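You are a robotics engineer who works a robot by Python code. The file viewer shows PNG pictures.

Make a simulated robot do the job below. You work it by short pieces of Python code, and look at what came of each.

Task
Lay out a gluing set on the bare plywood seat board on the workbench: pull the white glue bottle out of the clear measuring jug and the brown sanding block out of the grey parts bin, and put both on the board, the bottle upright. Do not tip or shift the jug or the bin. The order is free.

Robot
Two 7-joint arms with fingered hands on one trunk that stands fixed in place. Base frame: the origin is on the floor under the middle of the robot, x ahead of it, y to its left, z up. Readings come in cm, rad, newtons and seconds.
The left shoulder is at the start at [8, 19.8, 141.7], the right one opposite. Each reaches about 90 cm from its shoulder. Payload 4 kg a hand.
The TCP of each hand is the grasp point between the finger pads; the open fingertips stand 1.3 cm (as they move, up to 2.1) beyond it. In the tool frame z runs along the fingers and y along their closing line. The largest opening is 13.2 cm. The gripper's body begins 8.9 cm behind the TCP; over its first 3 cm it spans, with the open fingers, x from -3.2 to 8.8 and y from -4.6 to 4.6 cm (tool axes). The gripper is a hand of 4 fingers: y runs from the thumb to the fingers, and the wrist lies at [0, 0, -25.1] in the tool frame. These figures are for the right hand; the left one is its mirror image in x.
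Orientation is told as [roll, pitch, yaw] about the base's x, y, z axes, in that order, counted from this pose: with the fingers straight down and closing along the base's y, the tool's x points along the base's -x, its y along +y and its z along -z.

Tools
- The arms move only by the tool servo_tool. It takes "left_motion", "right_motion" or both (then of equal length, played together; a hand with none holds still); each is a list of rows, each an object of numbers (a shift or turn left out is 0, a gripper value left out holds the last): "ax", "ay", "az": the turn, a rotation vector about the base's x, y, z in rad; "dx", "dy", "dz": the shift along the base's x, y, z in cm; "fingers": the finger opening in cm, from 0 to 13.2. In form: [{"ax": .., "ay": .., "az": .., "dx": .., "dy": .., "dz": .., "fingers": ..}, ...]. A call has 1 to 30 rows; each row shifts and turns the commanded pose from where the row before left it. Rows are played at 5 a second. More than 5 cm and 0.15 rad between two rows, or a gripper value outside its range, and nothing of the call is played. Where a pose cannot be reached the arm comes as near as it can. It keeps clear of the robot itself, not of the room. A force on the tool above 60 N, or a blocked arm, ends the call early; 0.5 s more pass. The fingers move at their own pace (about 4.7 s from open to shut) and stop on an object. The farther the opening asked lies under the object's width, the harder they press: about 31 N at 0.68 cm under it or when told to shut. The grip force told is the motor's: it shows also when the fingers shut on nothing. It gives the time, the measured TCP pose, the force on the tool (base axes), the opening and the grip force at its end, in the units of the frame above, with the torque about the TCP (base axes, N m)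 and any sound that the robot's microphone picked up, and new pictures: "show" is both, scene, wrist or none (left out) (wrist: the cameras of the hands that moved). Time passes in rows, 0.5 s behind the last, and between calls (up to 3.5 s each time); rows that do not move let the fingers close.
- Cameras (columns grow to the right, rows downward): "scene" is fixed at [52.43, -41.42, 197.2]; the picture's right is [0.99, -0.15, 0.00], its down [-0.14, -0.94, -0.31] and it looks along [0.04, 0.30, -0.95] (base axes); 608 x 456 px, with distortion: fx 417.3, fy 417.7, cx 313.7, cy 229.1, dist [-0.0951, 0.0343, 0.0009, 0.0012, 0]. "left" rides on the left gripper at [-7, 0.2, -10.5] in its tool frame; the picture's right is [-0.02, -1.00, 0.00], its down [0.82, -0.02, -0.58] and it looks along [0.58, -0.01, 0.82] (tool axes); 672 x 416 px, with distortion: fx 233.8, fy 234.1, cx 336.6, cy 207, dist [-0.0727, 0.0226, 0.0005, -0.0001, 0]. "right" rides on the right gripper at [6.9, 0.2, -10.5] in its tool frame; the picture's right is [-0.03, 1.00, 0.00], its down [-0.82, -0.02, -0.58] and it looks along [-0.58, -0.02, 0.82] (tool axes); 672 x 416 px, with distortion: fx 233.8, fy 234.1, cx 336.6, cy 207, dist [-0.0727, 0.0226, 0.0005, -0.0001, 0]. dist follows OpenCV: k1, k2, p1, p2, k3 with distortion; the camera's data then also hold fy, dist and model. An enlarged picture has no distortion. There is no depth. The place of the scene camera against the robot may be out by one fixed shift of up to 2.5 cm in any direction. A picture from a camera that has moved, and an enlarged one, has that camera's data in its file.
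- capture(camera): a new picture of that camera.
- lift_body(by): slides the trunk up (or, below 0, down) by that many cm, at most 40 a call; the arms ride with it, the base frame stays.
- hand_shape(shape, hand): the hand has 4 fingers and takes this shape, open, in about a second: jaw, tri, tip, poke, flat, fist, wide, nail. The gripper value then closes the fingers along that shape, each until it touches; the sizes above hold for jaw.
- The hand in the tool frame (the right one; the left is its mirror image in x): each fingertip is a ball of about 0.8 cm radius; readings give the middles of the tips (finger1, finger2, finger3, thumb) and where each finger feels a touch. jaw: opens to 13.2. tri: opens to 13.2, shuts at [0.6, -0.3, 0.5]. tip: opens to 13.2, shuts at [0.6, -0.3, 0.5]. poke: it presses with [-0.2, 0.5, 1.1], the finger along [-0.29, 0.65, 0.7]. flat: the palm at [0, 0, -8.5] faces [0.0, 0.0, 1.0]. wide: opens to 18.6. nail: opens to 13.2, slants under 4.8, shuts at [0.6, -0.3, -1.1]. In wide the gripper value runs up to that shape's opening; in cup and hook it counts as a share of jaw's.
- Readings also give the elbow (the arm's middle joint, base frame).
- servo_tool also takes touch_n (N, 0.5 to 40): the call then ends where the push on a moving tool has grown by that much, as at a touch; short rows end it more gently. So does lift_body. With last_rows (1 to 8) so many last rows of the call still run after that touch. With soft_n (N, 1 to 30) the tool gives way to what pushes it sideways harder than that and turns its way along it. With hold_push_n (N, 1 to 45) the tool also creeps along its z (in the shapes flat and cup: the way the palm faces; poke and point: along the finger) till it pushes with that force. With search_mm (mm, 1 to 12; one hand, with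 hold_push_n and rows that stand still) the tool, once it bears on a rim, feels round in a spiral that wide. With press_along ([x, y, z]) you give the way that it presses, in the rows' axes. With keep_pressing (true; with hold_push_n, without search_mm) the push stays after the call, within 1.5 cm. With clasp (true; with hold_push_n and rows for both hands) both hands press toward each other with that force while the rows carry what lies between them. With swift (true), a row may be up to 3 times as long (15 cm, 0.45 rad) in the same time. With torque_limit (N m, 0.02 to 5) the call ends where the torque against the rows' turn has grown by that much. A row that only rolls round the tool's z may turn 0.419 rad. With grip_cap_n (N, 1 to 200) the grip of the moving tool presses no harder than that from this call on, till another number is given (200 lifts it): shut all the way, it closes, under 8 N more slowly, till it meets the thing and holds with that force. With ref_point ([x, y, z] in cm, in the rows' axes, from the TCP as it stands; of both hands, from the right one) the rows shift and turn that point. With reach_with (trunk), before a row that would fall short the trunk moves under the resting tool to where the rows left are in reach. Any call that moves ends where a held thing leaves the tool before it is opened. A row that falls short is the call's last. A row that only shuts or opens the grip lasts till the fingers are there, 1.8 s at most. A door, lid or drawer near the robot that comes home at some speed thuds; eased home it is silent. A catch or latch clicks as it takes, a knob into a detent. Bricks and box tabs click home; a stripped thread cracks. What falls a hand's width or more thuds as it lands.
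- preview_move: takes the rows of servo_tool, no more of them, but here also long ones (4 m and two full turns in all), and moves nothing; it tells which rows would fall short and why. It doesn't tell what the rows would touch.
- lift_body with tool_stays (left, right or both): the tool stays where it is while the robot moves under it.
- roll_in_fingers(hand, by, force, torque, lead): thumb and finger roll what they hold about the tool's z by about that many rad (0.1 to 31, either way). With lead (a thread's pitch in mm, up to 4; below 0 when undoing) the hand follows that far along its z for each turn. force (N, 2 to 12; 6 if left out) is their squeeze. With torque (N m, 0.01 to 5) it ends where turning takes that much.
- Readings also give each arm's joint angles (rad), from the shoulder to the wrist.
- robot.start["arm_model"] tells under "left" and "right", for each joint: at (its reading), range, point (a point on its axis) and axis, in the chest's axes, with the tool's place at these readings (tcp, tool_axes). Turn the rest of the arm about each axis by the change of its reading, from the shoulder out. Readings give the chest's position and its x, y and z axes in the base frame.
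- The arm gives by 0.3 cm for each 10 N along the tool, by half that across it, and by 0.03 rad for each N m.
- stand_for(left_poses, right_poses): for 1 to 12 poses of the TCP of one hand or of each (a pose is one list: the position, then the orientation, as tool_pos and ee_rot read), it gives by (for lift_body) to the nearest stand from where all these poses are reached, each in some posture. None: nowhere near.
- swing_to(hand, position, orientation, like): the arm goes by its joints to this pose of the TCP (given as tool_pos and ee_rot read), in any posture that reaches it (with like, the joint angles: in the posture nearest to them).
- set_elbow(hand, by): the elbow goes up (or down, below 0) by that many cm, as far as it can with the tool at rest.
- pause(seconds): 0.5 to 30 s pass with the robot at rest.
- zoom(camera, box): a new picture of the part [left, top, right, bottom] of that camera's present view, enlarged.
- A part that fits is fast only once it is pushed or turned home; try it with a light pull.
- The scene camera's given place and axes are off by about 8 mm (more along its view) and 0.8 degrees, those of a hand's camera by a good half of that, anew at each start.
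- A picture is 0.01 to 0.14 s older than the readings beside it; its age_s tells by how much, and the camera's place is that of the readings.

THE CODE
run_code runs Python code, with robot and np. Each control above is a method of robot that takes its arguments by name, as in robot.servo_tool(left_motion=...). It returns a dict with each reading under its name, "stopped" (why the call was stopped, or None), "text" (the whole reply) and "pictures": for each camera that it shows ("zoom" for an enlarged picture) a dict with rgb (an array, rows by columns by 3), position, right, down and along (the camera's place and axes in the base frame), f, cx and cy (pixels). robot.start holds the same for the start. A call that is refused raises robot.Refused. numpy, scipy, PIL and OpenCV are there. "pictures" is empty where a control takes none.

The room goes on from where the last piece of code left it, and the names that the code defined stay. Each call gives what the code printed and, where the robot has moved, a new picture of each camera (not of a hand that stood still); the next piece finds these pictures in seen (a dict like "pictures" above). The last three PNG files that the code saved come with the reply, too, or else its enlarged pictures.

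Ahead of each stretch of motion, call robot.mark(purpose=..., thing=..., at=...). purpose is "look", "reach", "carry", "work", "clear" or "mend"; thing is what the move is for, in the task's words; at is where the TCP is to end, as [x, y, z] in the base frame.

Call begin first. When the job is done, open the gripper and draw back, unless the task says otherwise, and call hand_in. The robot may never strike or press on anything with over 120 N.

Request:
begin()

```text
The code runs in /workdir/runs/start0.
time: 0.0
left_tool_pos: [61.86, 14.65, 117.98]
left_ee_rot: [-0.002, 0.0, 0.001]
left_ft_force: [0.3, -0.3, 0.9]
left_wrist_torque: [-0.03, 0.02, 0.0]
left_opening: 13.2
left_finger_force: 0.0
left_shape: jaw
left_fingertips: [[-1.82, 7.42, 0.5], [1.78, 7.41, 0.56], [1.8, -7.42, 0.48], [-1.78, -7.42, 0.45]]
left_joint angles: [-0.093, 0.531, 1.203, 0.276, 2.009, 2.683, -2.611]
left_elbow: [32.6, 17.4, 133.61]
right_tool_pos: [45.21, -69.15, 107.66]
right_ee_rot: [0.003, 0.0, -0.001]
right_ft_force: [-0.7, 0.8, 0.7]
right_wrist_torque: [-0.02, 0.05, -0.01]
right_opening: 13.17
right_finger_force: 0.0
right_shape: jaw
right_fingertips: [[1.83, 7.32, 0.55], [-1.83, 7.32, 0.4], [-1.83, -7.35, 0.51], [1.76, -7.37, 0.5]]
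right_joint angles: [0.929, 1.138, -0.162, 0.871, 2.278, 2.335, -0.222]
right_elbow: [26.83, -44.73, 128.21]
trunk travel left (down, up): [-82.7, 1.3]
chest position: [0.4, -0.26, 141.78]
chest axes: [[1.0, 0.0004, -0.003], [-0.0004, 1.0, 0.0018], [0.003, -0.0018, 1.0]]
at 0 s; pictures: scene, right, left
```

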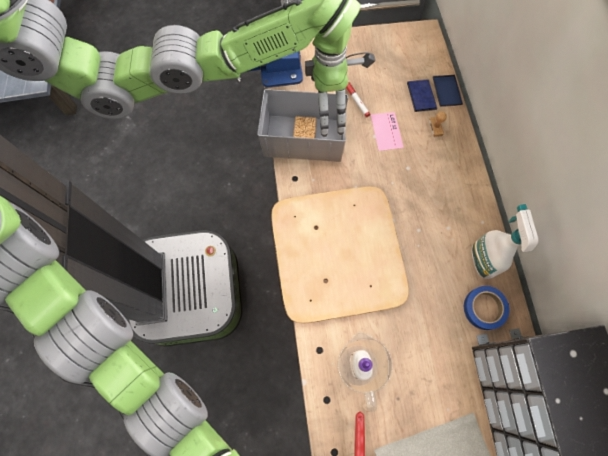

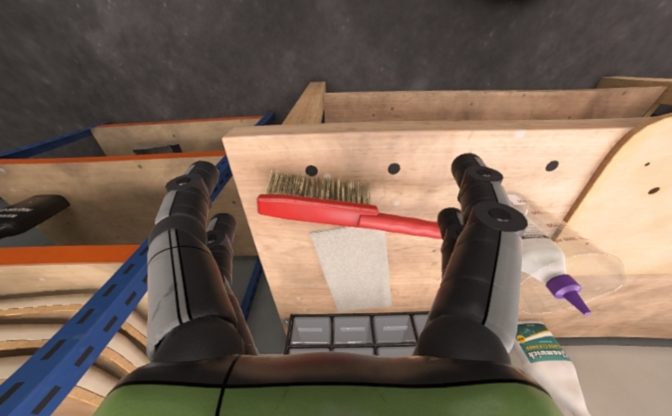

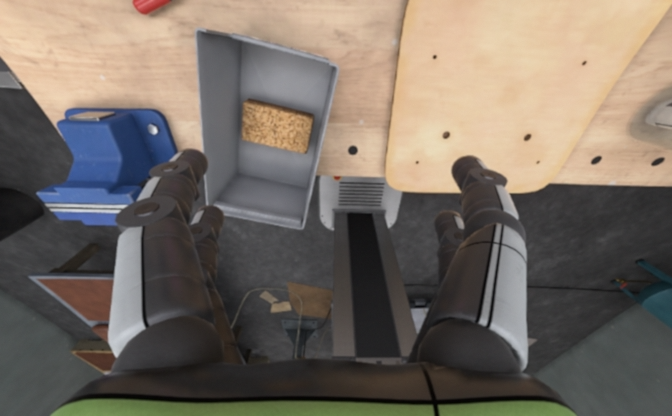

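```python
import numpy as np, json
from PIL import Image
print(robot.start.keys())
for k,v in robot.start['pictures'].items():
    print(k, {a:(b if a!='rgb' else b.shape) for a,b in v.items()})
print(robot.start['arm_model'])
z=robot.zoom(camera='scene', box=[320,320,420,420])
print(z['text'])
zj=z['pictures']['zoom']
print({a:(b if a!='rgb' else b.shape) for a,b in zj.items()})
z=robot.zoom(camera='scene', box=[245,70,365,180])
zb=z['pictures']['zoom']
z=robot.zoom(camera='right', box=[470,170,650,330])
zr=z['pictures']['zoom']
```

```text
dict_keys(['stopped', 'text', 'time', 'left_tool_pos', 'left_ee_rot', 'left_ft_force', 'left_wrist_torque', 'left_opening', 'left_finger_force', 'left_shape', 'left_fingertips', 'left_joint angles', 'left_elbow', 'right_tool_pos', 'right_ee_rot', 'right_ft_force', 'right_wrist_torque', 'right_opening', 'right_finger_force', 'right_shape', 'right_fingertips', 'right_joint angles', 'right_elbow', 'trunk travel left (down, up)', 'chest position', 'chest axes', 'pictures', 'arm_model'])
scene {'position': array([ 52.43, -41.42, 197.2 ]), 'right': array([ 0.9892, -0.1467,  0.    ]), 'down': array([-0.1396, -0.9415, -0.3066]), 'along': array([ 0.045 ,  0.3033, -0.9518]), 'f': 417.3, 'cx': 313.7, 'cy': 229.1, 'fy': 417.7, 'dist': array([-0.0951,  0.0343,  0.0009,  0.0012,  0.    ]), 'model': 'radial', 'age_s': 0.109, 'rgb': (456, 608, 3)}
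right {'position': array([ 38.51, -69.11, 118.31]), 'right': array([0.0244, 0.9997, 0.0012]), 'down': array([ 0.8167, -0.0207,  0.5765]), 'along': array([ 0.5764, -0.0132, -0.817 ]), 'f': 233.8, 'cx': 336.6, 'cy': 207.0, 'fy': 234.1, 'dist': array([-0.0727,  0.0226,  0.0005, -0.0001,  0.    ]), 'model': 'radial', 'age_s': 0.091, 'rgb': (416, 672, 3)}
left {'position': array([ 68.84,  14.69, 128.29]), 'right': array([ 0.0272, -0.9997, -0.001 ]), 'down': array([-0.8156, -0.0227,  0.5782]), 'along': array([-0.578 , -0.0149, -0.8159]), 'f': 233.8, 'cx': 336.6, 'cy': 207.0, 'fy': 234.1, 'dist': array([-0.0727,  0.0226,  0.0005, -0.0001,  0.    ]), 'model': 'radial', 'age_s': 0.102, 'rgb': (416, 672, 3)}
{'left': {'at': [-0.0918, 0.53093, 1.20201, 0.27629, 2.00905, 2.68275, -2.61171], 'range': [[-1.8675, 1.8675], [-1.15192, 2.16421], [-0.45379, 1.65806], [0.03491, 2.56563], [-2.86234, 2.86234], [-2.86234, 2.86234], [-3.00197, 3.00197]], 'point': [[7.54, 20.03, 10.01], [7.57, 20.01, 0.0], [16.08, 19.2, -14.45], [31.99, 17.75, -8.14], [42.31, 16.8, -7.22], [60.99, 15.09, 1.64], [61.03, 15.07, -5.36]], 'axis': [[-0.003, 0.0018, 1.0], [-0.0917, -0.9958, 0.0015], [-0.0917, -0.9958, 0.0015], [-0.0917, -0.9958, 0.0015], [-0.9004, 0.0822, -0.4272], [-0.7501, 0.4389, 0.4947], [-0.0054, 0.0033, 1.0]], 'slides': [False, False, False, False, False, False, False], 'tcp': [61.13, 15.01, -23.49], 'tool_axes': [[-1.0, -0.0007, -0.0054], [-0.0007, 1.0, -0.0033], [0.0054, -0.0033, -1.0]]}, 'right': {'at': [0.92799, 1.13743, -0.16266, 0.8704, 2.27818, 2.33543, -0.22148], 'range': [[-1.8675, 1.8675], [-1.15192, 2.16421], [-0.45379, 1.65806], [0.03491, 2.56563], [-2.86234, 2.86234], [-2.86234, 2.86234], [-3.00197, 3.00197]], 'point': [[7.54, -19.48, 10.08], [7.57, -19.5, 0.07], [16.73, -31.71, -6.93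], [26.29, -44.46, -13.32], [32.52, -52.77, -14.11], [44.47, -68.75, -8.43], [44.51, -68.76, -15.43]], 'axis': [[0.003, -0.0018, -1.0], [-0.8004, -0.5995, -0.0013], [-0.8004, -0.5995, -0.0013], [-0.8004, -0.5995, -0.0013], [0.5762, -0.77, 0.274], [0.8474, -0.1916, -0.4951], [0.0054, -0.0026, -1.0]], 'slides': [False, False, False, False, False, False, False], 'tcp': [44.61, -68.81, -33.56], 'tool_axes': [[-1.0, 0.0001, -0.0054], [0.0002, 1.0, -0.0026], [0.0054, -0.0026, -1.0]]}}
4.37 times; it has an f, cx and cy of its own
{'position': array([ 52.43, -41.42, 197.2 ]), 'right': array([ 0.9892, -0.1467,  0.    ]), 'down': array([-0.1396, -0.9415, -0.3066]), 'along': array([ 0.045 ,  0.3033, -0.9518]), 'f': 1825.0, 'cx': 52.5, 'cy': -398.7, 'age_s': 0.109, 'rgb': (454, 608, 3)}
at 0 s; pictures: 002_zoom.png, 003_zoom.png, 004_zoom.png
```

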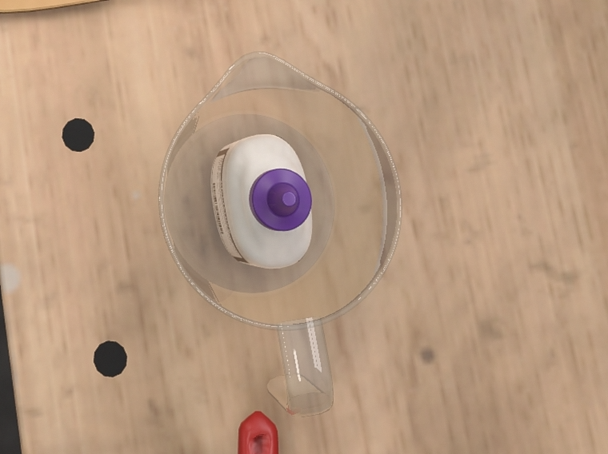

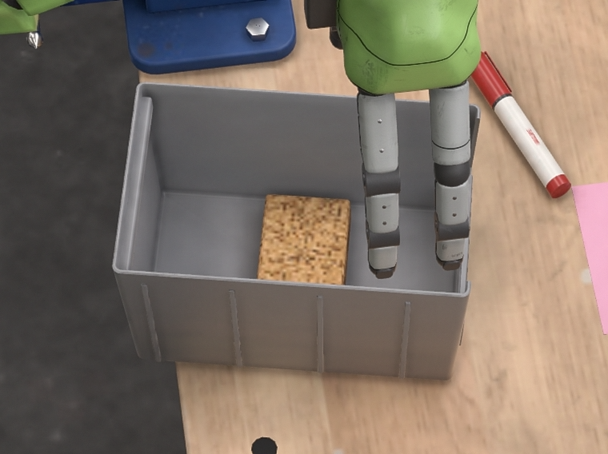

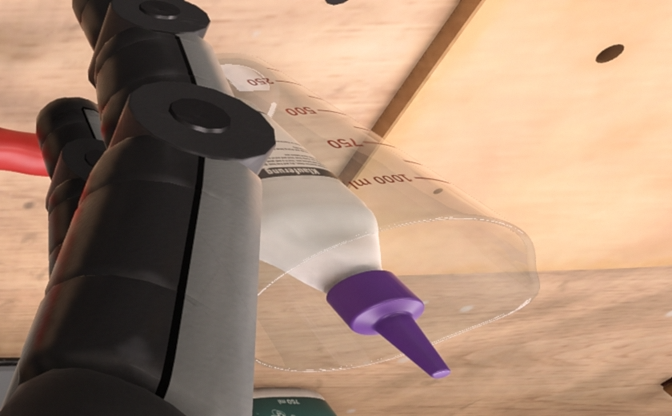

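```python
import cv2
S0=robot.start['pictures']
def ray(c,u,v):
    if 'dist' in c:
        K=np.array([[c['f'],0,c['cx']],[0,c.get('fy',c['f']),c['cy']],[0,0,1]])
        p=cv2.undistortPointsIter(np.array([[[u,v]]],float),K,np.array(c['dist']),None,None,(3,100,1e-9))[0,0]
    else:
        p=[(u-c['cx'])/c['f'],(v-c['cy'])/c['f']]
    d=p[0]*np.array(c['right'])+p[1]*np.array(c['down'])+np.array(c['along'])
    return np.array(c['position'],float),d/np.linalg.norm(d)
def onz(c,u,v,z):
    o,d=ray(c,u,v); return o+d*(z-o[2])/d[2]
def tri(*obs):
    A=np.zeros((3,3));b=np.zeros(3);R=[]
    for c,u,v in obs:
        o,d=ray(c,u,v);M=np.eye(3)-np.outer(d,d);A+=M;b+=M@o;R.append((o,M))
    p=np.linalg.solve(A,b)
    return p.round(2),[round(float(np.linalg.norm(M@(p-o))),2) for o,M in R]
def proj(c,P):
    P=np.atleast_2d(np.array(P,float))-np.array(c['position'])
    X=np.stack([P@c['right'],P@c['down'],P@c['along']],1)
    K=np.array([[c['f'],0,c['cx']],[0,c.get('fy',c['f']),c['cy']],[0,0,1]])
    return cv2.projectPoints(X,np.zeros(3),np.zeros(3),K,np.array(c.get('dist',np.zeros(5)),float))[0][:,0]
zl=robot.zoom(camera='left', box=[170,15,370,240])['pictures']['zoom']
zl2=robot.zoom(camera='left', box=[330,20,672,230])['pictures']['zoom']
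zs=robot.zoom(camera='scene', box=[240,160,440,340])['pictures']['zoom']
```

```text
at 0 s; pictures: 005_zoom.png, 006_zoom.png, 007_zoom.png
```

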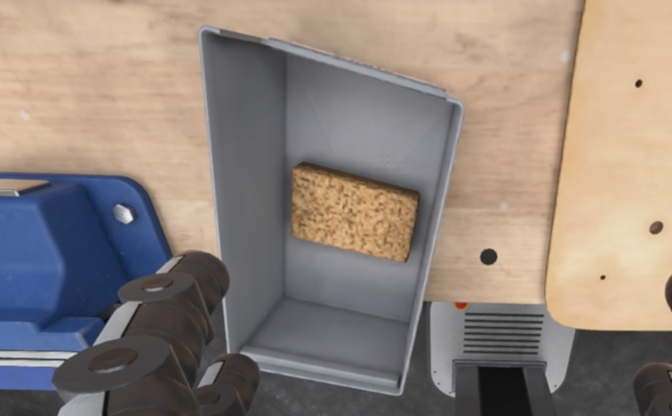

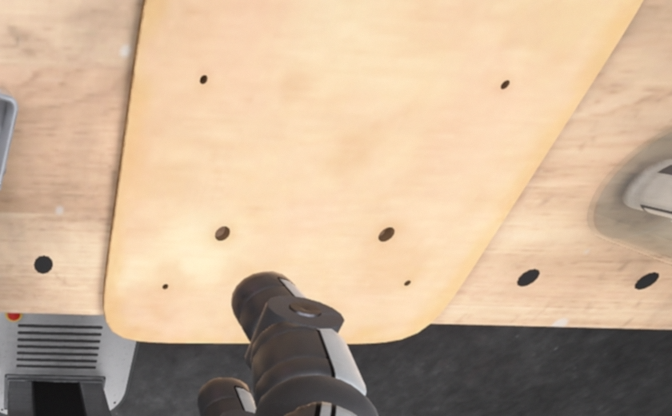

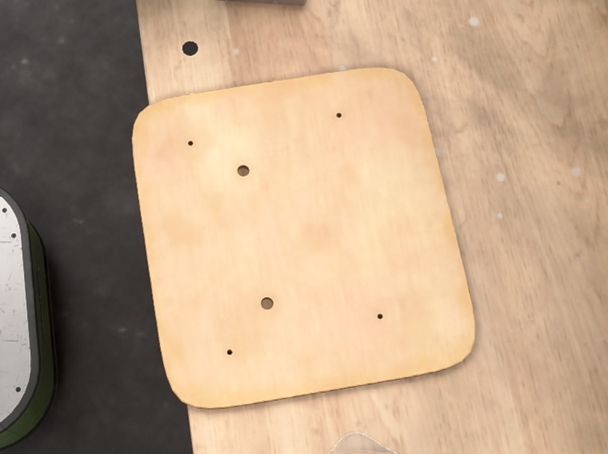

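```python
pairs=[((190,143.5),(165,287)),((243,171),(222.5,233.5)),((339,115),(203.5,79)),((267,303),(386.5,234.5)),((229.5,352),(407.5,283)),((380,316),(505,84.5)),((190,48),(43.5,264.5))]
for a,b in pairs: print(tri((zs,*a),(zl2,*b)))
print('dog',tri((zj,78,134.5),(zl2,528,277.5)),tri((zj,110,358),(zl2,647,280.5)))
print('dog r',tri((zj,78,134.5),(S0['right'],552,165.5)),tri((zl2,528,277.5),(S0['right'],552,165.5)),tri((S0['scene'],335,452),(S0['right'],394,168.5)))
print('board hole',tri((zs,267,303),(zr,610,53)),tri((zl2,386.5,234.5),(zr,610,53)))
print('tip',tri((zj,289,199),(zr,441,374)))
print('bin rim',tri((zb,480,108),(zl,201,28)),tri((zb,469,294),(zl,464,102)),tri((zb,113,270),(zl,401,394)))
print('block',tri((zb,350,199),(zl,293,167)),tri((zb,266,195),(zl,292,236)))
zr2=robot.zoom(camera='right', box=[500,120,672,230])['pictures']['zoom']
zr3=robot.zoom(camera='right', box=[210,110,470,270])['pictures']['zoom']
zl3=robot.zoom(camera='left', box=[560,70,672,190])['pictures']['zoom']
```

```text
(array([51.93, -1.52, 87.73]), [1.2, 1.2])
(array([57.28, -5.68, 87.44]), [1.15, 1.15])
(array([69.11, -0.68, 86.65]), [1.05, 1.05])
(array([ 57.62, -20.84,  87.61]), [1.08, 1.08])
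(array([ 52.94, -25.36,  87.72]), [1.09, 1.09])
(array([ 69.34, -24.15,  87.32]), [0.97, 0.97])
(array([53.57, 10.56, 86.9 ]), [1.22, 1.22])
dog (array([ 53.35, -38.32,  86.59]), [1.04, 1.04]) (array([ 53.35, -50.54,  86.66]), [0.99, 0.99])
dog r (array([ 53.64, -38.38,  88.45]), [0.74, 0.74]) (array([ 53.06, -37.  ,  87.51]), [0.37, 0.37]) (array([ 53.75, -62.  ,  88.63]), [0.91, 0.91])
board hole (array([ 57.84, -21.2 ,  89.21]), [0.77, 0.77]) (array([ 57.2 , -19.77,  88.59]), [0.34, 0.34])
tip (array([ 62.91, -43.01, 105.61]), [0.8, 0.8])
bin rim (array([71.24, 28.14, 99.19]), [1.41, 1.41]) (array([68.13, 13.98, 98.36]), [1.18, 1.18]) (array([ 45.76,  18.48, 100.52]), [0.99, 0.99])
block (array([62.48, 27.41, 91.4 ]), [1.23, 1.23]) (array([56.69, 28.41, 91.91]), [1.18, 1.18])
at 0 s; pictures: 008_zoom.png, 009_zoom.png, 010_zoom.png
```

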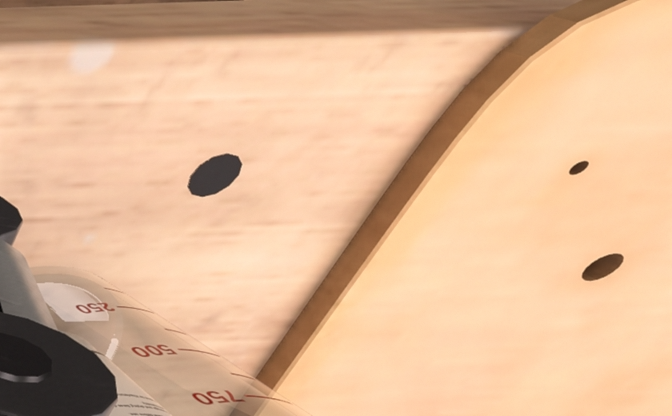

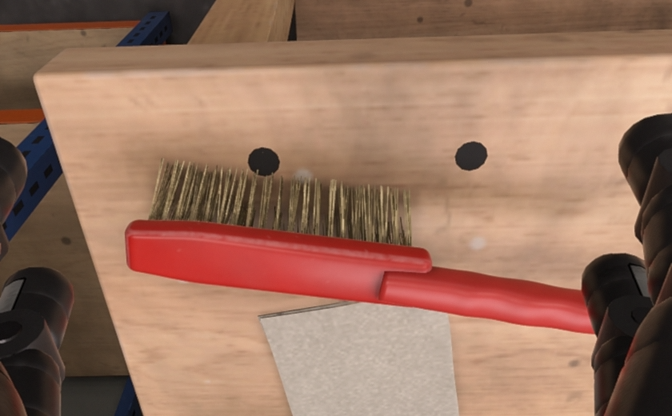

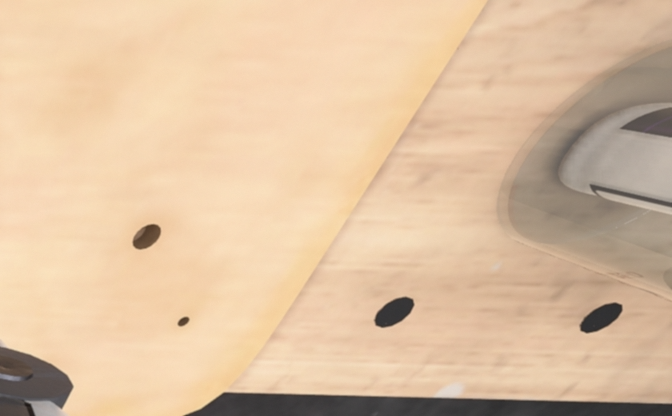

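```python
from scipy.spatial.transform import Rotation as Rot
R0=np.diag([-1.,1,-1])
def Rtool(rpy): return Rot.from_euler('xyz',rpy).as_matrix()@R0
def tips(r,h):
    return np.array(r[h+'_tool_pos'])+np.array(r[h+'_fingertips'])@Rtool(r[h+'_ee_rot']).T
def draw(c,pts,name,r=3,lines=()):
    im=np.ascontiguousarray(c['rgb']).copy()
    if len(pts):
        for u,v in proj(c,pts): cv2.circle(im,(int(round(u)),int(round(v))),r,(255,0,0),1)
    for L in lines:
        cv2.polylines(im,[np.round(proj(c,L)*16).astype(np.int32)],False,(0,200,255),1,cv2.LINE_AA,4)
    Image.fromarray(im).save(name)
zf=robot.zoom(camera='scene', box=[295,80,375,150])['pictures']['zoom']
TL=tips(robot.start,'left');TR=tips(robot.start,'right')
print(TL,proj(zf,TL))
draw(zf,TL,'a.png');draw(S0['left'],TL,'b.png');draw(S0['right'],TR,'c.png')
```

```text
[[ 63.67258011  22.07080145 117.46516101]
 [ 60.07259203  22.05708148 117.40518113]
 [ 60.06742184   7.22725855 117.51484095]
 [ 63.64741999   7.23089855 117.54484089]] [[217.40774522 -62.1938887 ]
 [119.05667616 -48.5960196 ]
 [179.65368283 305.15236115]
 [282.34179351 291.24608638]]
at 0 s; pictures: a.png, b.png, c.png
```

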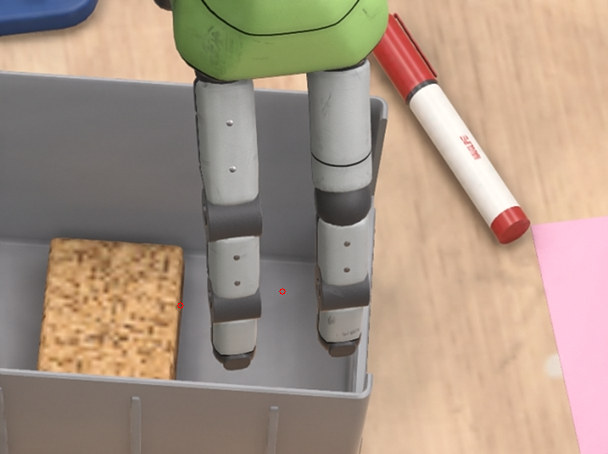

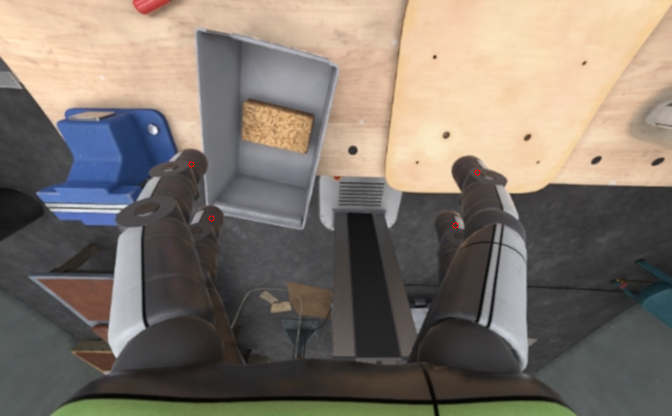

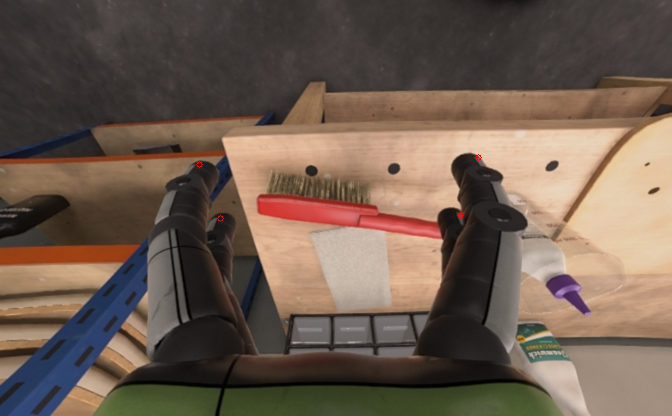

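```python
def sheet(items,name,cols=2):
    ims=[np.ascontiguousarray(i) for i in items]
    h=max(i.shape[0] for i in ims);w=max(i.shape[1] for i in ims)
    rows=(len(ims)+cols-1)//cols
    out=np.zeros((h*rows,w*cols,3),np.uint8)
    for k,i in enumerate(ims): out[(k//cols)*h:(k//cols)*h+i.shape[0],(k%cols)*w:(k%cols)*w+i.shape[1]]=i
    Image.fromarray(out).save(name)
def marked(c,pts,lines=(),r=3):
    im=np.ascontiguousarray(c['rgb']).copy()
    if len(pts):
        for u,v in proj(c,pts):
            if abs(u)<1e4 and abs(v)<1e4: cv2.circle(im,(int(round(u)),int(round(v))),r,(255,0,0),1)
    for L in lines:
        cv2.polylines(im,[np.round(proj(c,L)*16).astype(np.int32)],False,(0,200,255),1,cv2.LINE_AA,4)
    return im
def ball(c,P,r=0.8):
    d=P-c['position'];d/=np.linalg.norm(d);a=np.cross(d,[1,0,0.1]);a/=np.linalg.norm(a);b=np.cross(d,a)
    t=np.linspace(0,2*np.pi,40)[:,None];return P+r*(np.cos(t)*a+np.sin(t)*b)
fl1=robot.zoom(camera='left', box=[120,140,280,250])['pictures']['zoom']
fl2=robot.zoom(camera='left', box=[390,140,550,250])['pictures']['zoom']
fr1=robot.zoom(camera='right', box=[120,140,280,250])['pictures']['zoom']
fr2=robot.zoom(camera='right', box=[390,140,550,250])['pictures']['zoom']
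sheet([marked(c,T,[ball(c,p) for p in T]) for c,T in((fl1,TL),(fl2,TL),(fr1,TR),(fr2,TR))],'a.png')
```

```text
at 0 s; pictures: a.png
```

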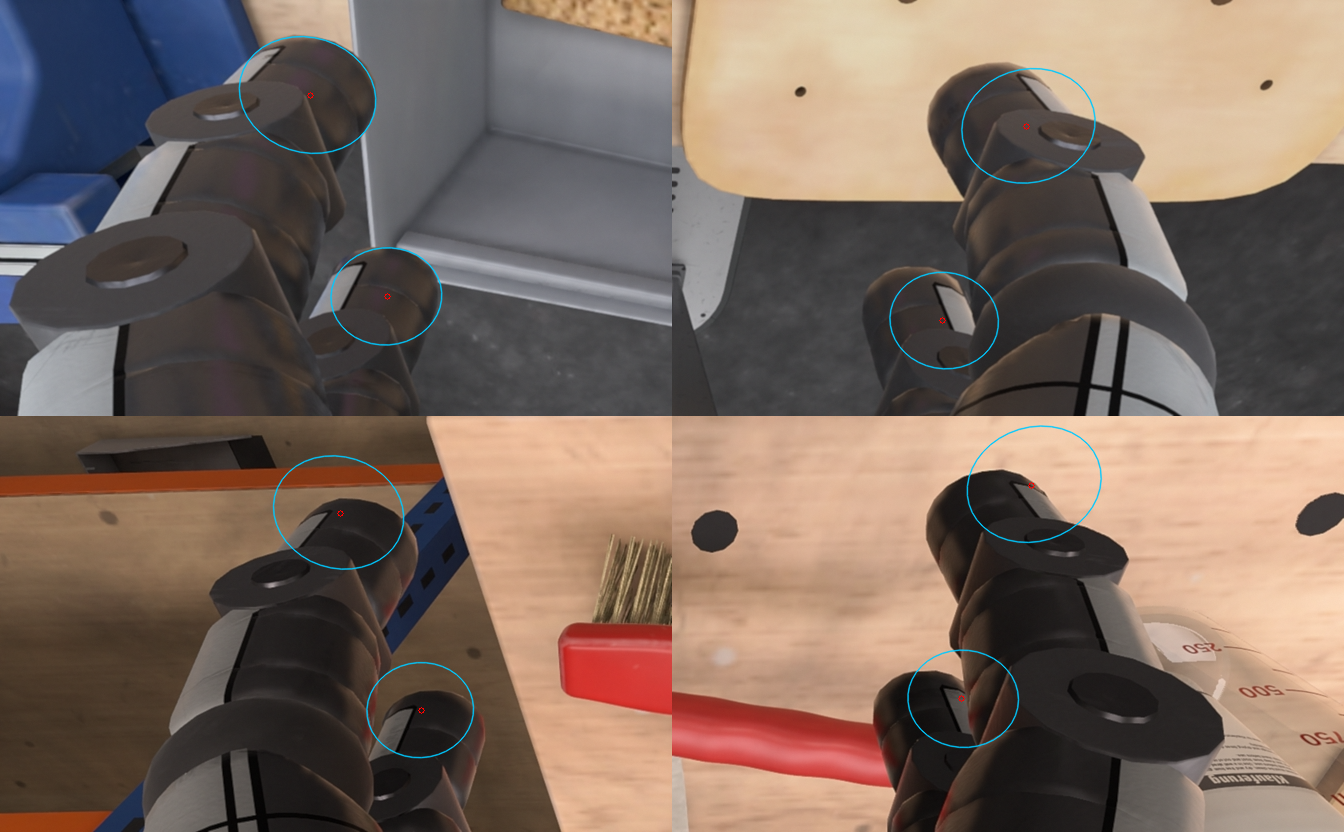

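```python
from scipy.optimize import least_squares
def corr(c,p):
    # p: 3 shift (camera axes) + 3 rot (camera axes)
    M=np.stack([c['right'],c['down'],c['along']],1)
    M2=M@Rot.from_rotvec(p[3:6]).as_matrix()
    d=dict(c);d['position']=np.array(c['position'])+M@p[:3];d['right'],d['down'],d['along']=M2.T
    return d
OBS={ # name: (plane, [(camname,cam,u,v,sigma)])
'h1':('b',[('scene',zs,190.5,143.5),('left',zl2,165,287)]),
'h2':('b',[('scene',zs,243,171),('left',zl2,222.5,233.5)]),
'h3':('b',[('scene',zs,339,115),('left',zl2,203.5,79)]),
'h4':('b',[('scene',zs,267,303),('left',zl3,146.5,236.5),('right',zr2,602.5,267)]),
'h5':('b',[('scene',zs,229.5,352),('left',zl3,183,321),('right',zr2,578.5,167.5)]),
'h6':('b',[('scene',zs,380,316),('left',zl2,505,84.5)]),
'd0':('t',[('scene',zs,190,48),('left',zl2,43.5,264.5)]),
'd1':('t',[('scene',zj,78,134.5),('left',zl3,394,312),('right',zr2,214.5,174.5)]),
'd2':('t',[('scene',zj,110,358),('left',zl3,601,317.5)]),
'd3':('t',[('scene',S0['scene'],334.5,452),('right',zr3,471,156)]),
'tip':(None,[('scene',zj,289,199),('right',zr,441,374)]),
}
nomL=np.array([[-1.8,7.4,.5],[1.8,7.4,.5],[1.8,-7.4,.5],[-1.8,-7.4,.5]]);nomR=nomL*[-1,1,1]
def tipw(h,loc): return np.array(robot.start[h+'_tool_pos'])+loc@Rtool(robot.start[h+'_ee_rot']).T
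FO=[('left',fl1,0,(0,2)),('left',fl1,1,(0,0)),('left',fl2,3,(-35,-6)),('left',fl2,2,(-27,-5)),
    ('right',fr1,3,(14,43)),('right',fr1,2,(11,29)),('right',fr2,0,(-41,44)),('right',fr2,1,(-35,21))]
FO=[(h,c,i,proj(c,(TL if h=='left' else TR)[i])[0]+o) for h,c,i,o in FO]
def solve(verbose=True):
    names=list(OBS)
    def unpack(x): return {'scene':x[0:6],'left':x[6:12],'right':x[12:18]},x[18:20],x[20:22],x[22:].reshape(-1,3)
    def res(x):
        C,pl,dl,P=unpack(x);r=[]
        r+=list(C['scene'][:3]/1.4)+list(C['scene'][3:]/0.01)
        for h in('left','right'): r+=list(C[h][:3]/0.35)+list(C[h][3:]/0.006)
        r+=list(dl/0.25)
        for n,p in zip(names,P):
            k,ob=OBS[n]
            if k: r.append((p[2]-pl[0 if k=='b' else 1])/0.03)
            for cn,c,u,v in ob: r+=list((proj(corr(c,C[cn]),p)[0]-[u,v])/(0.3*c['f']/S0[cn]['f']+0.3))
        for h,c,i,uv in FO:
            loc=(nomL if h=='left' else nomR)[i].copy();loc[1]-=np.sign(loc[1])*dl[0];loc[2]+=dl[1]
            r+=list((proj(corr(c,C[h]),tipw(h,loc))[0]-uv)/5)
        for i,uv in((2,(235,350)),(3,(340,338))):
            r+=list((proj(corr(zf,C['scene']),tipw('left',nomL[i]))[0]-uv)/[3,7])
        return np.array(r)
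    x0=np.r_[np.zeros(18),88.5,87.5,0,0,np.concatenate([tri(*[o[1:] for o in OBS[n][1]])[0] for n in names])]
    s=least_squares(res,x0);C,pl,dl,P=unpack(s.x)
    sd=np.sqrt(np.diag(np.linalg.inv(s.jac.T@s.jac)))
    if verbose:
        print('cost',s.cost,len(s.fun),len(x0));print({k:v.round(4) for k,v in C.items()});print('planes',pl,sd[18:20],'dl',dl)
        for n,p,e in zip(names,P,sd[22:].reshape(-1,3)): print(n,p.round(2),e.round(2))
    return C,pl
np.set_printoptions(suppress=True,precision=3,linewidth=150)
C,PL=solve()
```

```text
cost 6.891745917627904 100 55
{'scene': array([-1.459, -1.069,  0.29 ,  0.004, -0.004, -0.004]), 'left': array([ 0.192,  0.039, -0.134, -0.003,  0.002, -0.   ]), 'right': array([ 0.161, -0.499, -0.556, -0.001,  0.002,  0.004])}
planes [89.024 87.917] [0.214 0.233] dl [ 0.163 -0.047]
h1 [51.28 -0.83 89.02] [0.13 0.1  0.22]
h2 [56.6  -4.83 89.02] [0.12 0.1  0.22]
h3 [68.1   0.16 89.02] [0.12 0.1  0.22]
h4 [ 56.96 -19.66  89.03] [0.13 0.12 0.22]
h5 [ 52.37 -24.18  89.02] [0.12 0.11 0.21]
h6 [ 68.42 -22.67  89.02] [0.13 0.14 0.21]
d0 [52.77 11.08 87.92] [0.14 0.11 0.23]
d1 [ 52.8  -36.9   87.92] [0.13 0.12 0.23]
d2 [ 52.8  -48.91  87.91] [0.16 0.15 0.24]
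d3 [ 52.86 -60.91  87.92] [0.15 0.08 0.24]
tip [ 62.11 -41.79 105.57] [0.14 0.16 0.21]
at 0 s; pictures: none, as the robot has not moved
```

```python
def cs(c): return corr(c,C['scene'])
def cl(c): return corr(c,C['left'])
def cr(c): return corr(c,C['right'])
print('bin rim',tri((cs(zb),480,108),(cl(zl),201,28)),tri((cs(zb),469,294),(cl(zl),464,102)),tri((cs(zb),113,270),(cl(zl),401,394)))
print('block',tri((cs(zb),350,199),(cl(zl),293,167)),tri((cs(zb),266,195),(cl(zl),292,236)))
zk=robot.zoom(camera='left', box=[222,88,334,163])['pictures']['zoom']
zk2=robot.zoom(camera='scene', box=[255,90,355,166])['pictures']['zoom']
zj2=robot.zoom(camera='scene', box=[315,328,416,404])['pictures']['zoom']
zr4=robot.zoom(camera='right', box=[505,225,640,325])['pictures']['zoom']
sheet([zk['rgb'],zk2['rgb'],zj2['rgb'],zr4['rgb']],'a.png')
print([c['rgb'].shape for c in(zk,zk2,zj2,zr4)])
for uv in[(133,125),(400,68),(476,340),(185,404)]: print(onz(cs(zs),*uv,89.02))
```

```text
bin rim (array([ 70.17,  28.31, 100.41]), [0.1, 0.1]) (array([ 67.14,  14.21, 100.56]), [0.0, 0.0]) (array([ 44.48,  19.24, 100.38]), [0.15, 0.15])
block (array([61.45, 28.36, 91.19]), [0.06, 0.06]) (array([55.45, 29.78, 90.89]), [0.04, 0.04])
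[(416, 672, 3), (454, 608, 3), (454, 608, 3), (416, 672, 3)]
[45.256  2.245 89.02 ]
[75.898  4.778 89.02 ]
[ 77.872 -26.562  89.02 ]
[ 47.129 -28.738  89.02 ]
at 0 s; pictures: a.png
```

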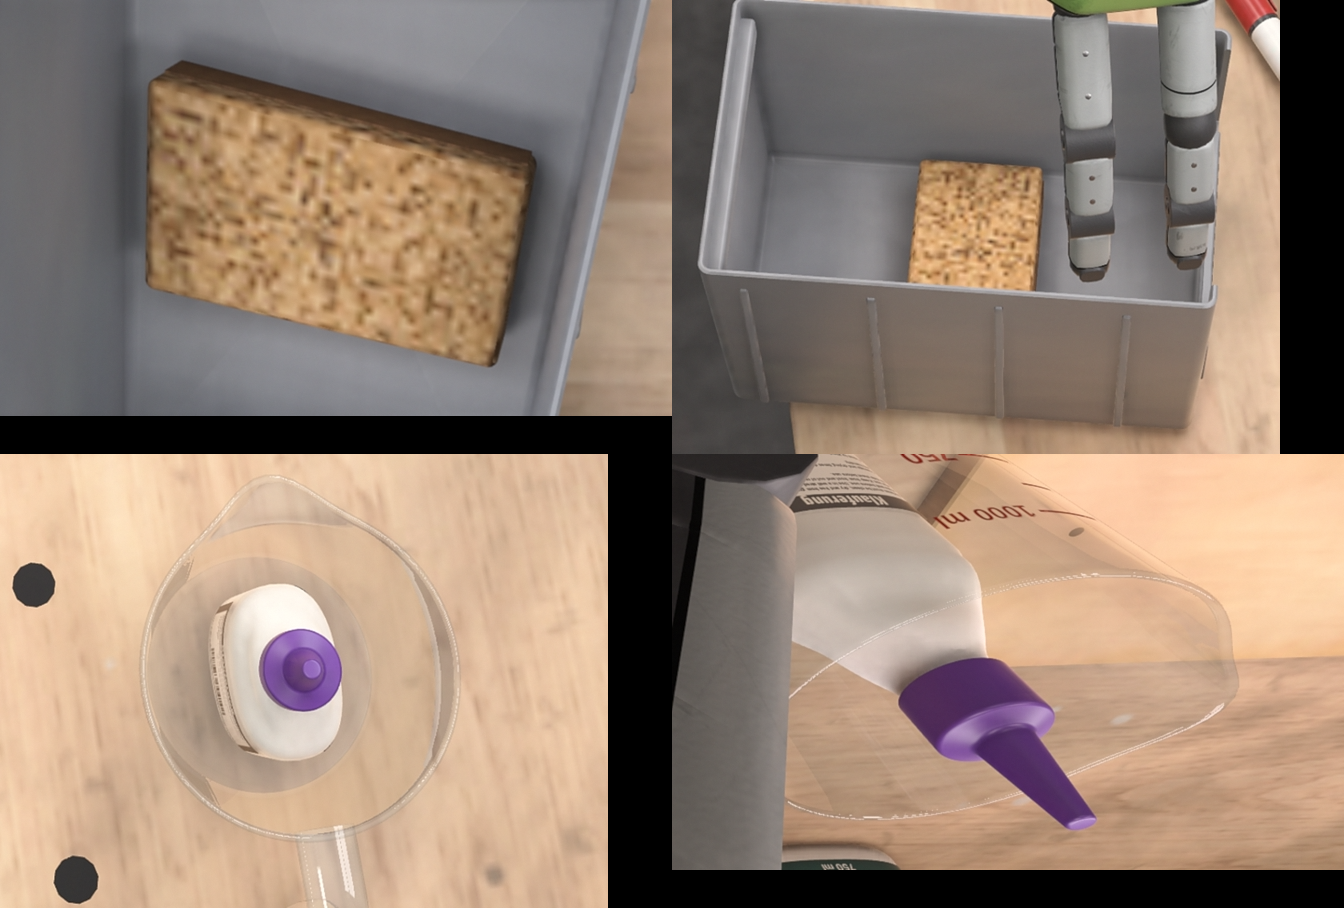

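```python
def circ(x,y,z,r,n=90):
    t=np.linspace(0,2*np.pi,n);return np.stack([x+r*np.cos(t),y+r*np.sin(t),z+0*t],1)
def fitcirc(obs,x0):
    def res(x):
        r=[]
        for c,u,v in obs:
            p=onz(c,u,v,x[2]);r.append(np.hypot(*(p[:2]-x[:2]))-x[3])
        return r
    s=least_squares(res,x0);return s.x,np.round(s.fun,2)
A=cs(zj2);B=cr(zr4)
a=lambda u,v:(A,u,v-454);b=lambda u,v:(B,u-672,v-454)
rim,e=fitcirc([a(141,670),a(459,670),a(290,840),a(165,590),a(170,765),a(215,812),a(420,780),a(425,575),a(380,818),b(790,698),b(860,648),b(940,608),b(860,818),b(790,803),b(960,808)],[62,-42,101,5.8]);print('rim',rim,e)
print('tip',tri(a(311,668),b(1082,824)))
capt,e=fitcirc([a(261,670),a(342,670),a(302,629),a(302,710),b(1054,714),b(940,750),b(1030,700),b(990,706),b(955,727)],[62,-42,102,1.5]);print('captop',capt,e)
for z in(99.5,100,100.5): print(z,[round(np.hypot(*(onz(*o,z)[:2]-capt[:2])),2) for o in(b(899,702),b(915,677),b(950,661),b(990,658))])
base,e=fitcirc([a(373,675),a(258,556),a(262,793),a(340,590),a(340,760),a(180,590),a(180,762),(cl(zl3),499,205),(cl(zl3),530,140),(cl(zl3),600,78)],[62,-42,88,5]);print('base',base,e)
L=[circ(*rim),circ(*capt),circ(capt[0],capt[1],100,capt[3]),circ(*base)]
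K=cl(zk)
for z in(90.7,91,91.3):
    Q=np.array([onz(K,*uv,z) for uv in[(149,80),(533,172),(497,368),(145,286)]]);print(z,Q.mean(0),np.linalg.norm(Q-np.roll(Q,1,0),axis=1),np.degrees(np.arctan2(*(Q-np.roll(Q,1,0))[:,1::-1].T)))
print(tri((K,149,80),(cs(zk2),1044-672,167)),tri((K,145,286),(cs(zk2),920-672,159)))
Q=np.array([onz(K,*uv,91) for uv in[(149,80),(533,172),(497,368),(145,286),(149,80)]]);Q2=Q.copy();Q2[:,2]=88.2
print(Q)
sheet([marked(K,[],[Q,Q2]),marked(cs(zk2),[],[Q,Q2]),marked(A,[],L),marked(B,[],L)],'a.png')
print('bottle outline',[onz(A,*uv,97).round(2) for uv in[(277,584-454),(296,760-454),(226,675-454),(341,700-454)]])
print('bin',[onz(cs(zk2),*uv,100.45).round(2) for uv in[(735-672,-3),(1232-672,31),(1216-672,306),(698-672,273)]])
```

```text
rim [ 62.007 -41.803 102.235   5.88 ] [ 0.06  0.11  0.07 -0.12  0.07  0.08 -0.09  0.12 -0.02  0.02 -0.11 -0.03 -0.05 -0.04 -0.06]
tip (array([ 62.1 , -41.75, 105.58]), [0.04, 0.04])
captop [ 62.025 -41.761 102.88    1.452] [ 0.06  0.06 -0.02 -0.02 -0.06  0.01  0.01  0.06 -0.09]
99.5 [np.float64(3.77), np.float64(2.49), np.float64(2.45), np.float64(3.52)]
100 [np.float64(2.82), np.float64(1.52), np.float64(1.45), np.float64(2.56)]
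100.5 [np.float64(1.98), np.float64(0.71), np.float64(0.55), np.float64(1.72)]
base [ 61.865 -41.915  88.064   4.905] [ 0.03 -0.03 -0.07  0.13 -0.04 -0.13  0.09  0.1   0.03 -0.1 ]
90.7 [57.217 23.878 90.7  ] [ 6.108 11.     6.284 11.062] [ -12.896 -101.526  167.69    77.554]
91 [57.31  23.803 91.   ] [ 6.059 10.913  6.234 10.974] [ -12.896 -101.526  167.69    77.554]
91.3 [57.403 23.729 91.3  ] [ 6.011 10.825  6.184 10.886] [ -12.896 -101.526  167.69    77.554]
(array([61.47, 28.37, 91.24]), [0.03, 0.03]) (array([55.42, 29.92, 90.85]), [0.03, 0.03])
[[61.399 28.479 91.   ]
 [59.219 17.787 91.   ]
 [53.128 19.116 91.   ]
 [55.493 29.832 91.   ]
 [61.399 28.479 91.   ]]
bottle outline [array([ 62.32, -38.53,  97.  ]), array([ 61.88, -45.16,  97.  ]), array([ 59.71, -41.65,  97.  ]), array([ 64.04, -43.22,  97.  ])]
bin [array([ 47.56,  33.58, 100.45]), array([ 70.32,  28.38, 100.45]), array([ 67.18,  14.18, 100.45]), array([ 44.36,  19.18, 100.45])]
at 0 s; pictures: a.png
```

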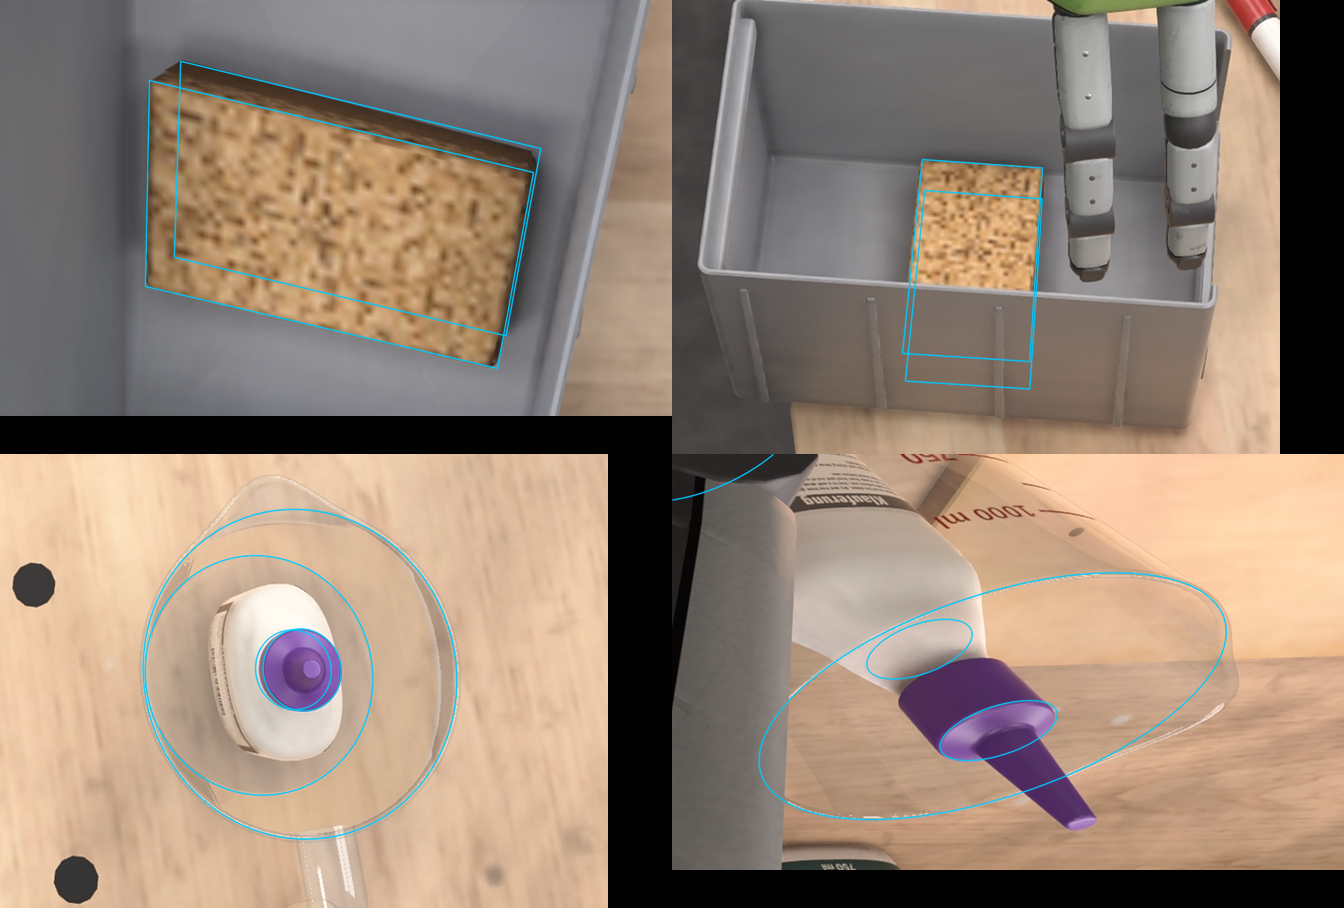

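```python
zc=robot.zoom(camera='scene', box=[290,25,400,107])['pictures']['zoom']
def box(lo,hi):
    x0,y0,z0=lo;x1,y1,z1=hi
    return [np.array([[x0,y0,z],[x1,y0,z],[x1,y1,z],[x0,y1,z],[x0,y0,z]]) for z in(z0,z1)]
Image.fromarray(marked(cs(zc),[cl(S0['left'])['position']],[tipw('left',b) for b in box((-8.8,-4.6,-11.9),(3.2,4.6,-8.9))])).save('a.png')
yawL=np.radians(77.5)
def rowsto(p0,pts):
    out=[];p=np.array(p0,float)
    for q,az in pts:
        d=np.array(q)-p;p=np.array(q,float);out.append(dict(dx=d[0],dy=d[1],dz=d[2],az=az))
    return out
print(robot.preview_move(left_motion=rowsto(robot.start['left_tool_pos'],[((56.8,21.4,105),yawL),((56.8,21.4,90.2),0),((56.8,21.4,106),0),((61,-6,104),0),((61,-6,91),0),((61,-6,100),0),((58,6,112),0)]))['text'])
print(robot.preview_move(right_motion=rowsto(robot.start['right_tool_pos'],[((62.6,-41.5,110),0),((62.6,-41.5,102.5),0),((62.6,-41.5,119.5),0),((63,-18,119),0),((63,-18,103.3),0),((63,-18,111),0),((52,-28,116),0)]))['text'])
```

```text
every row is in reach
left fingertips at the last pose, as now bent (base frame): [[51.0, 9.4, 111.5], [50.2, 5.9, 111.5], [64.7, 2.7, 111.5], [65.4, 6.2, 111.5]]
right hand would fall short: row 7 (row 7: joint 3, 6 at its end (1 is at the shoulder); short by 0.6 cm and 0.0 rad; no clear posture reaches the last pose from here; it does with the tool turned by [-0.262, 0.0, 0.0] rad about the base axes; with reach_with the robot looks for a place from which the rows are in reach)
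right fingertips at the last pose, as now bent (base frame): [[50.1, -20.5, 115.6], [53.7, -20.5, 115.6], [53.7, -35.3, 115.6], [50.1, -35.3, 115.6]]
at 0 s; pictures: scene, a.png
```

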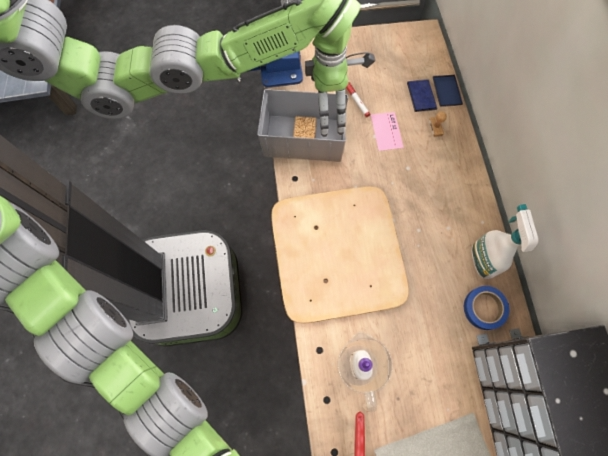

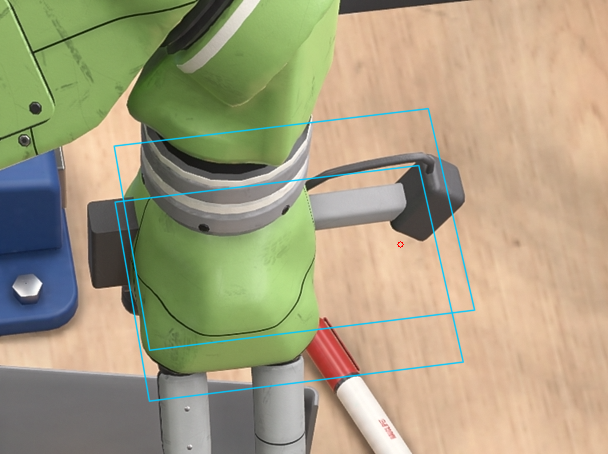

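```python
CMD={'left':np.array(robot.start['left_tool_pos'],float),'right':np.array(robot.start['right_tool_pos'],float)}
def curve(pts,rad):
    pts=[np.array(p,float) for p in pts];out=[pts[0]]
    rad=np.broadcast_to(rad,(max(len(pts)-2,1),))
    for i in range(1,len(pts)-1):
        a,b,c=pts[i-1:i+2];la=np.linalg.norm(b-a);lc=np.linalg.norm(c-b)
        ra=min(rad[i-1],la*(1 if i==1 else .5));rc=min(rad[i-1],lc*(1 if i==len(pts)-2 else .5))
        p=b+(a-b)/la*ra;q=b+(c-b)/lc*rc
        out+=[(1-t)**2*p+2*t*(1-t)*b+t*t*q for t in np.linspace(0,1,20)]
    out.append(pts[-1]);return np.array(out)
def prof(n,ramp=3):
    k=np.arange(n)+.5;w=np.minimum(1,np.minimum(k,n-k)/ramp);w=np.sin(w*np.pi/2);return np.r_[0,np.cumsum(w)/w.sum()]
def path(h,pts,n,rad=4,rot=(0,0,0),fingers=None,nrot=None,ramp=3):
    c=curve([CMD[h]]+list(pts),rad);s=np.r_[0,np.cumsum(np.linalg.norm(np.diff(c,axis=0),axis=1))]
    u=prof(n,ramp);P=np.stack([np.interp(u*s[-1],s,c[:,k]) for k in range(3)],1);D=np.diff(P,axis=0)
    nr=nrot or n;w=np.r_[np.diff(prof(nr,ramp)),np.zeros(n-nr)];rows=[]
    for d,k in zip(D,w):
        r=dict(dx=float(d[0]),dy=float(d[1]),dz=float(d[2]),ax=float(rot[0]*k),ay=float(rot[1]*k),az=float(rot[2]*k))
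        if fingers is not None: r['fingers']=fingers
        rows.append(r)
    return rows
def go(h,rows,**kw):
    global last
    r=robot.servo_tool(**{h+'_motion':rows},**kw);last=r
    if r['stopped']: CMD[h]=np.array(r[h+'_tool_pos'],float)
    else: CMD[h]=CMD[h]+np.sum([[x.get('dx',0),x.get('dy',0),x.get('dz',0)] for x in rows],0)
    o='right' if h=='left' else 'left'
    print('\n'.join(l for l in r['text'].split('\n') if not l.startswith((o+'_','chest axes','trunk'))));print('stopped:',r['stopped'],'cmd',CMD[h]);return r
G=np.array([56.9,21.95,90.2])
robot.mark(purpose='reach',thing='brown sanding block',at=list(G))
r=go('left',path('left',[(G[0],G[1],110),(G[0],G[1],103.5)],13,rad=6,rot=(0,0,yawL),fingers=9.0))
```

```text
time: 3.5
left_tool_pos: [56.89, 22.03, 103.66]
left_ee_rot: [0.002, -0.002, 1.352]
left_ft_force: [-0.9, 0.2, -0.1]
left_wrist_torque: [0.01, 0.0, -0.01]
left_opening: 8.64
left_finger_force: 0.0
left_shape: jaw
left_fingertips: [[-1.82, 5.19, 0.59], [1.8, 5.19, 0.54], [1.83, -5.17, 0.62], [-1.79, -5.32, 0.5]]
left_joint angles: [0.051, 0.119, 1.03, 0.784, 2.154, 2.505, -1.255]
left_elbow: [27.03, 20.83, 121.8]
left joints allow a turn about the tool's z of: [1.92, -4.538]
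chest position: [0.35, -0.22, 141.77]
stopped: None cmd [ 56.9   21.95 103.5 ]
at 4 s; pictures: scene, left
```

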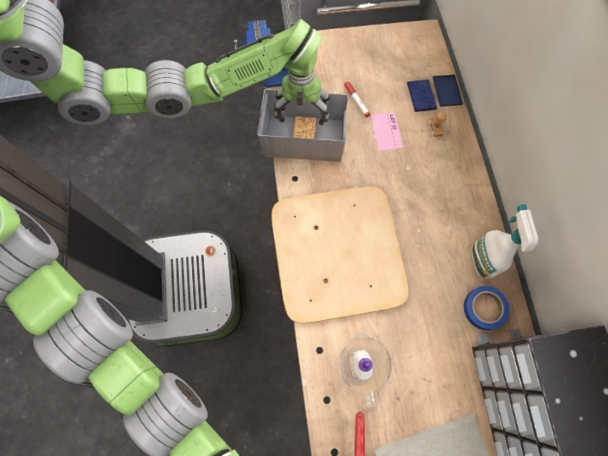

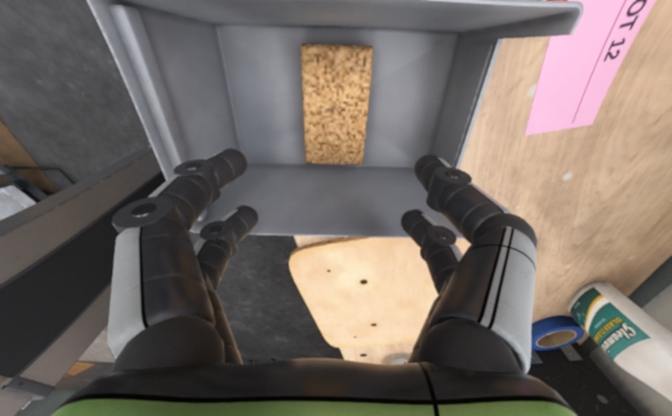

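```python
BIN=np.array([[47.56,33.58,100.45],[70.32,28.38,100.45],[67.18,14.18,100.45],[44.36,19.18,100.45],[47.56,33.58,100.45]])
z1=robot.zoom(camera='left', box=[200,0,480,250])['pictures']['zoom']
z2=robot.zoom(camera='scene', box=[240,50,380,170])['pictures']['zoom']
T=tips(r,'left')
sheet([marked(cl(seen['left']),T,[Q]),marked(cl(z1),T,[Q,BIN]),marked(cs(z2),T,[Q,BIN])],'a.png')
```

```text
at 4 s; pictures: a.png
```

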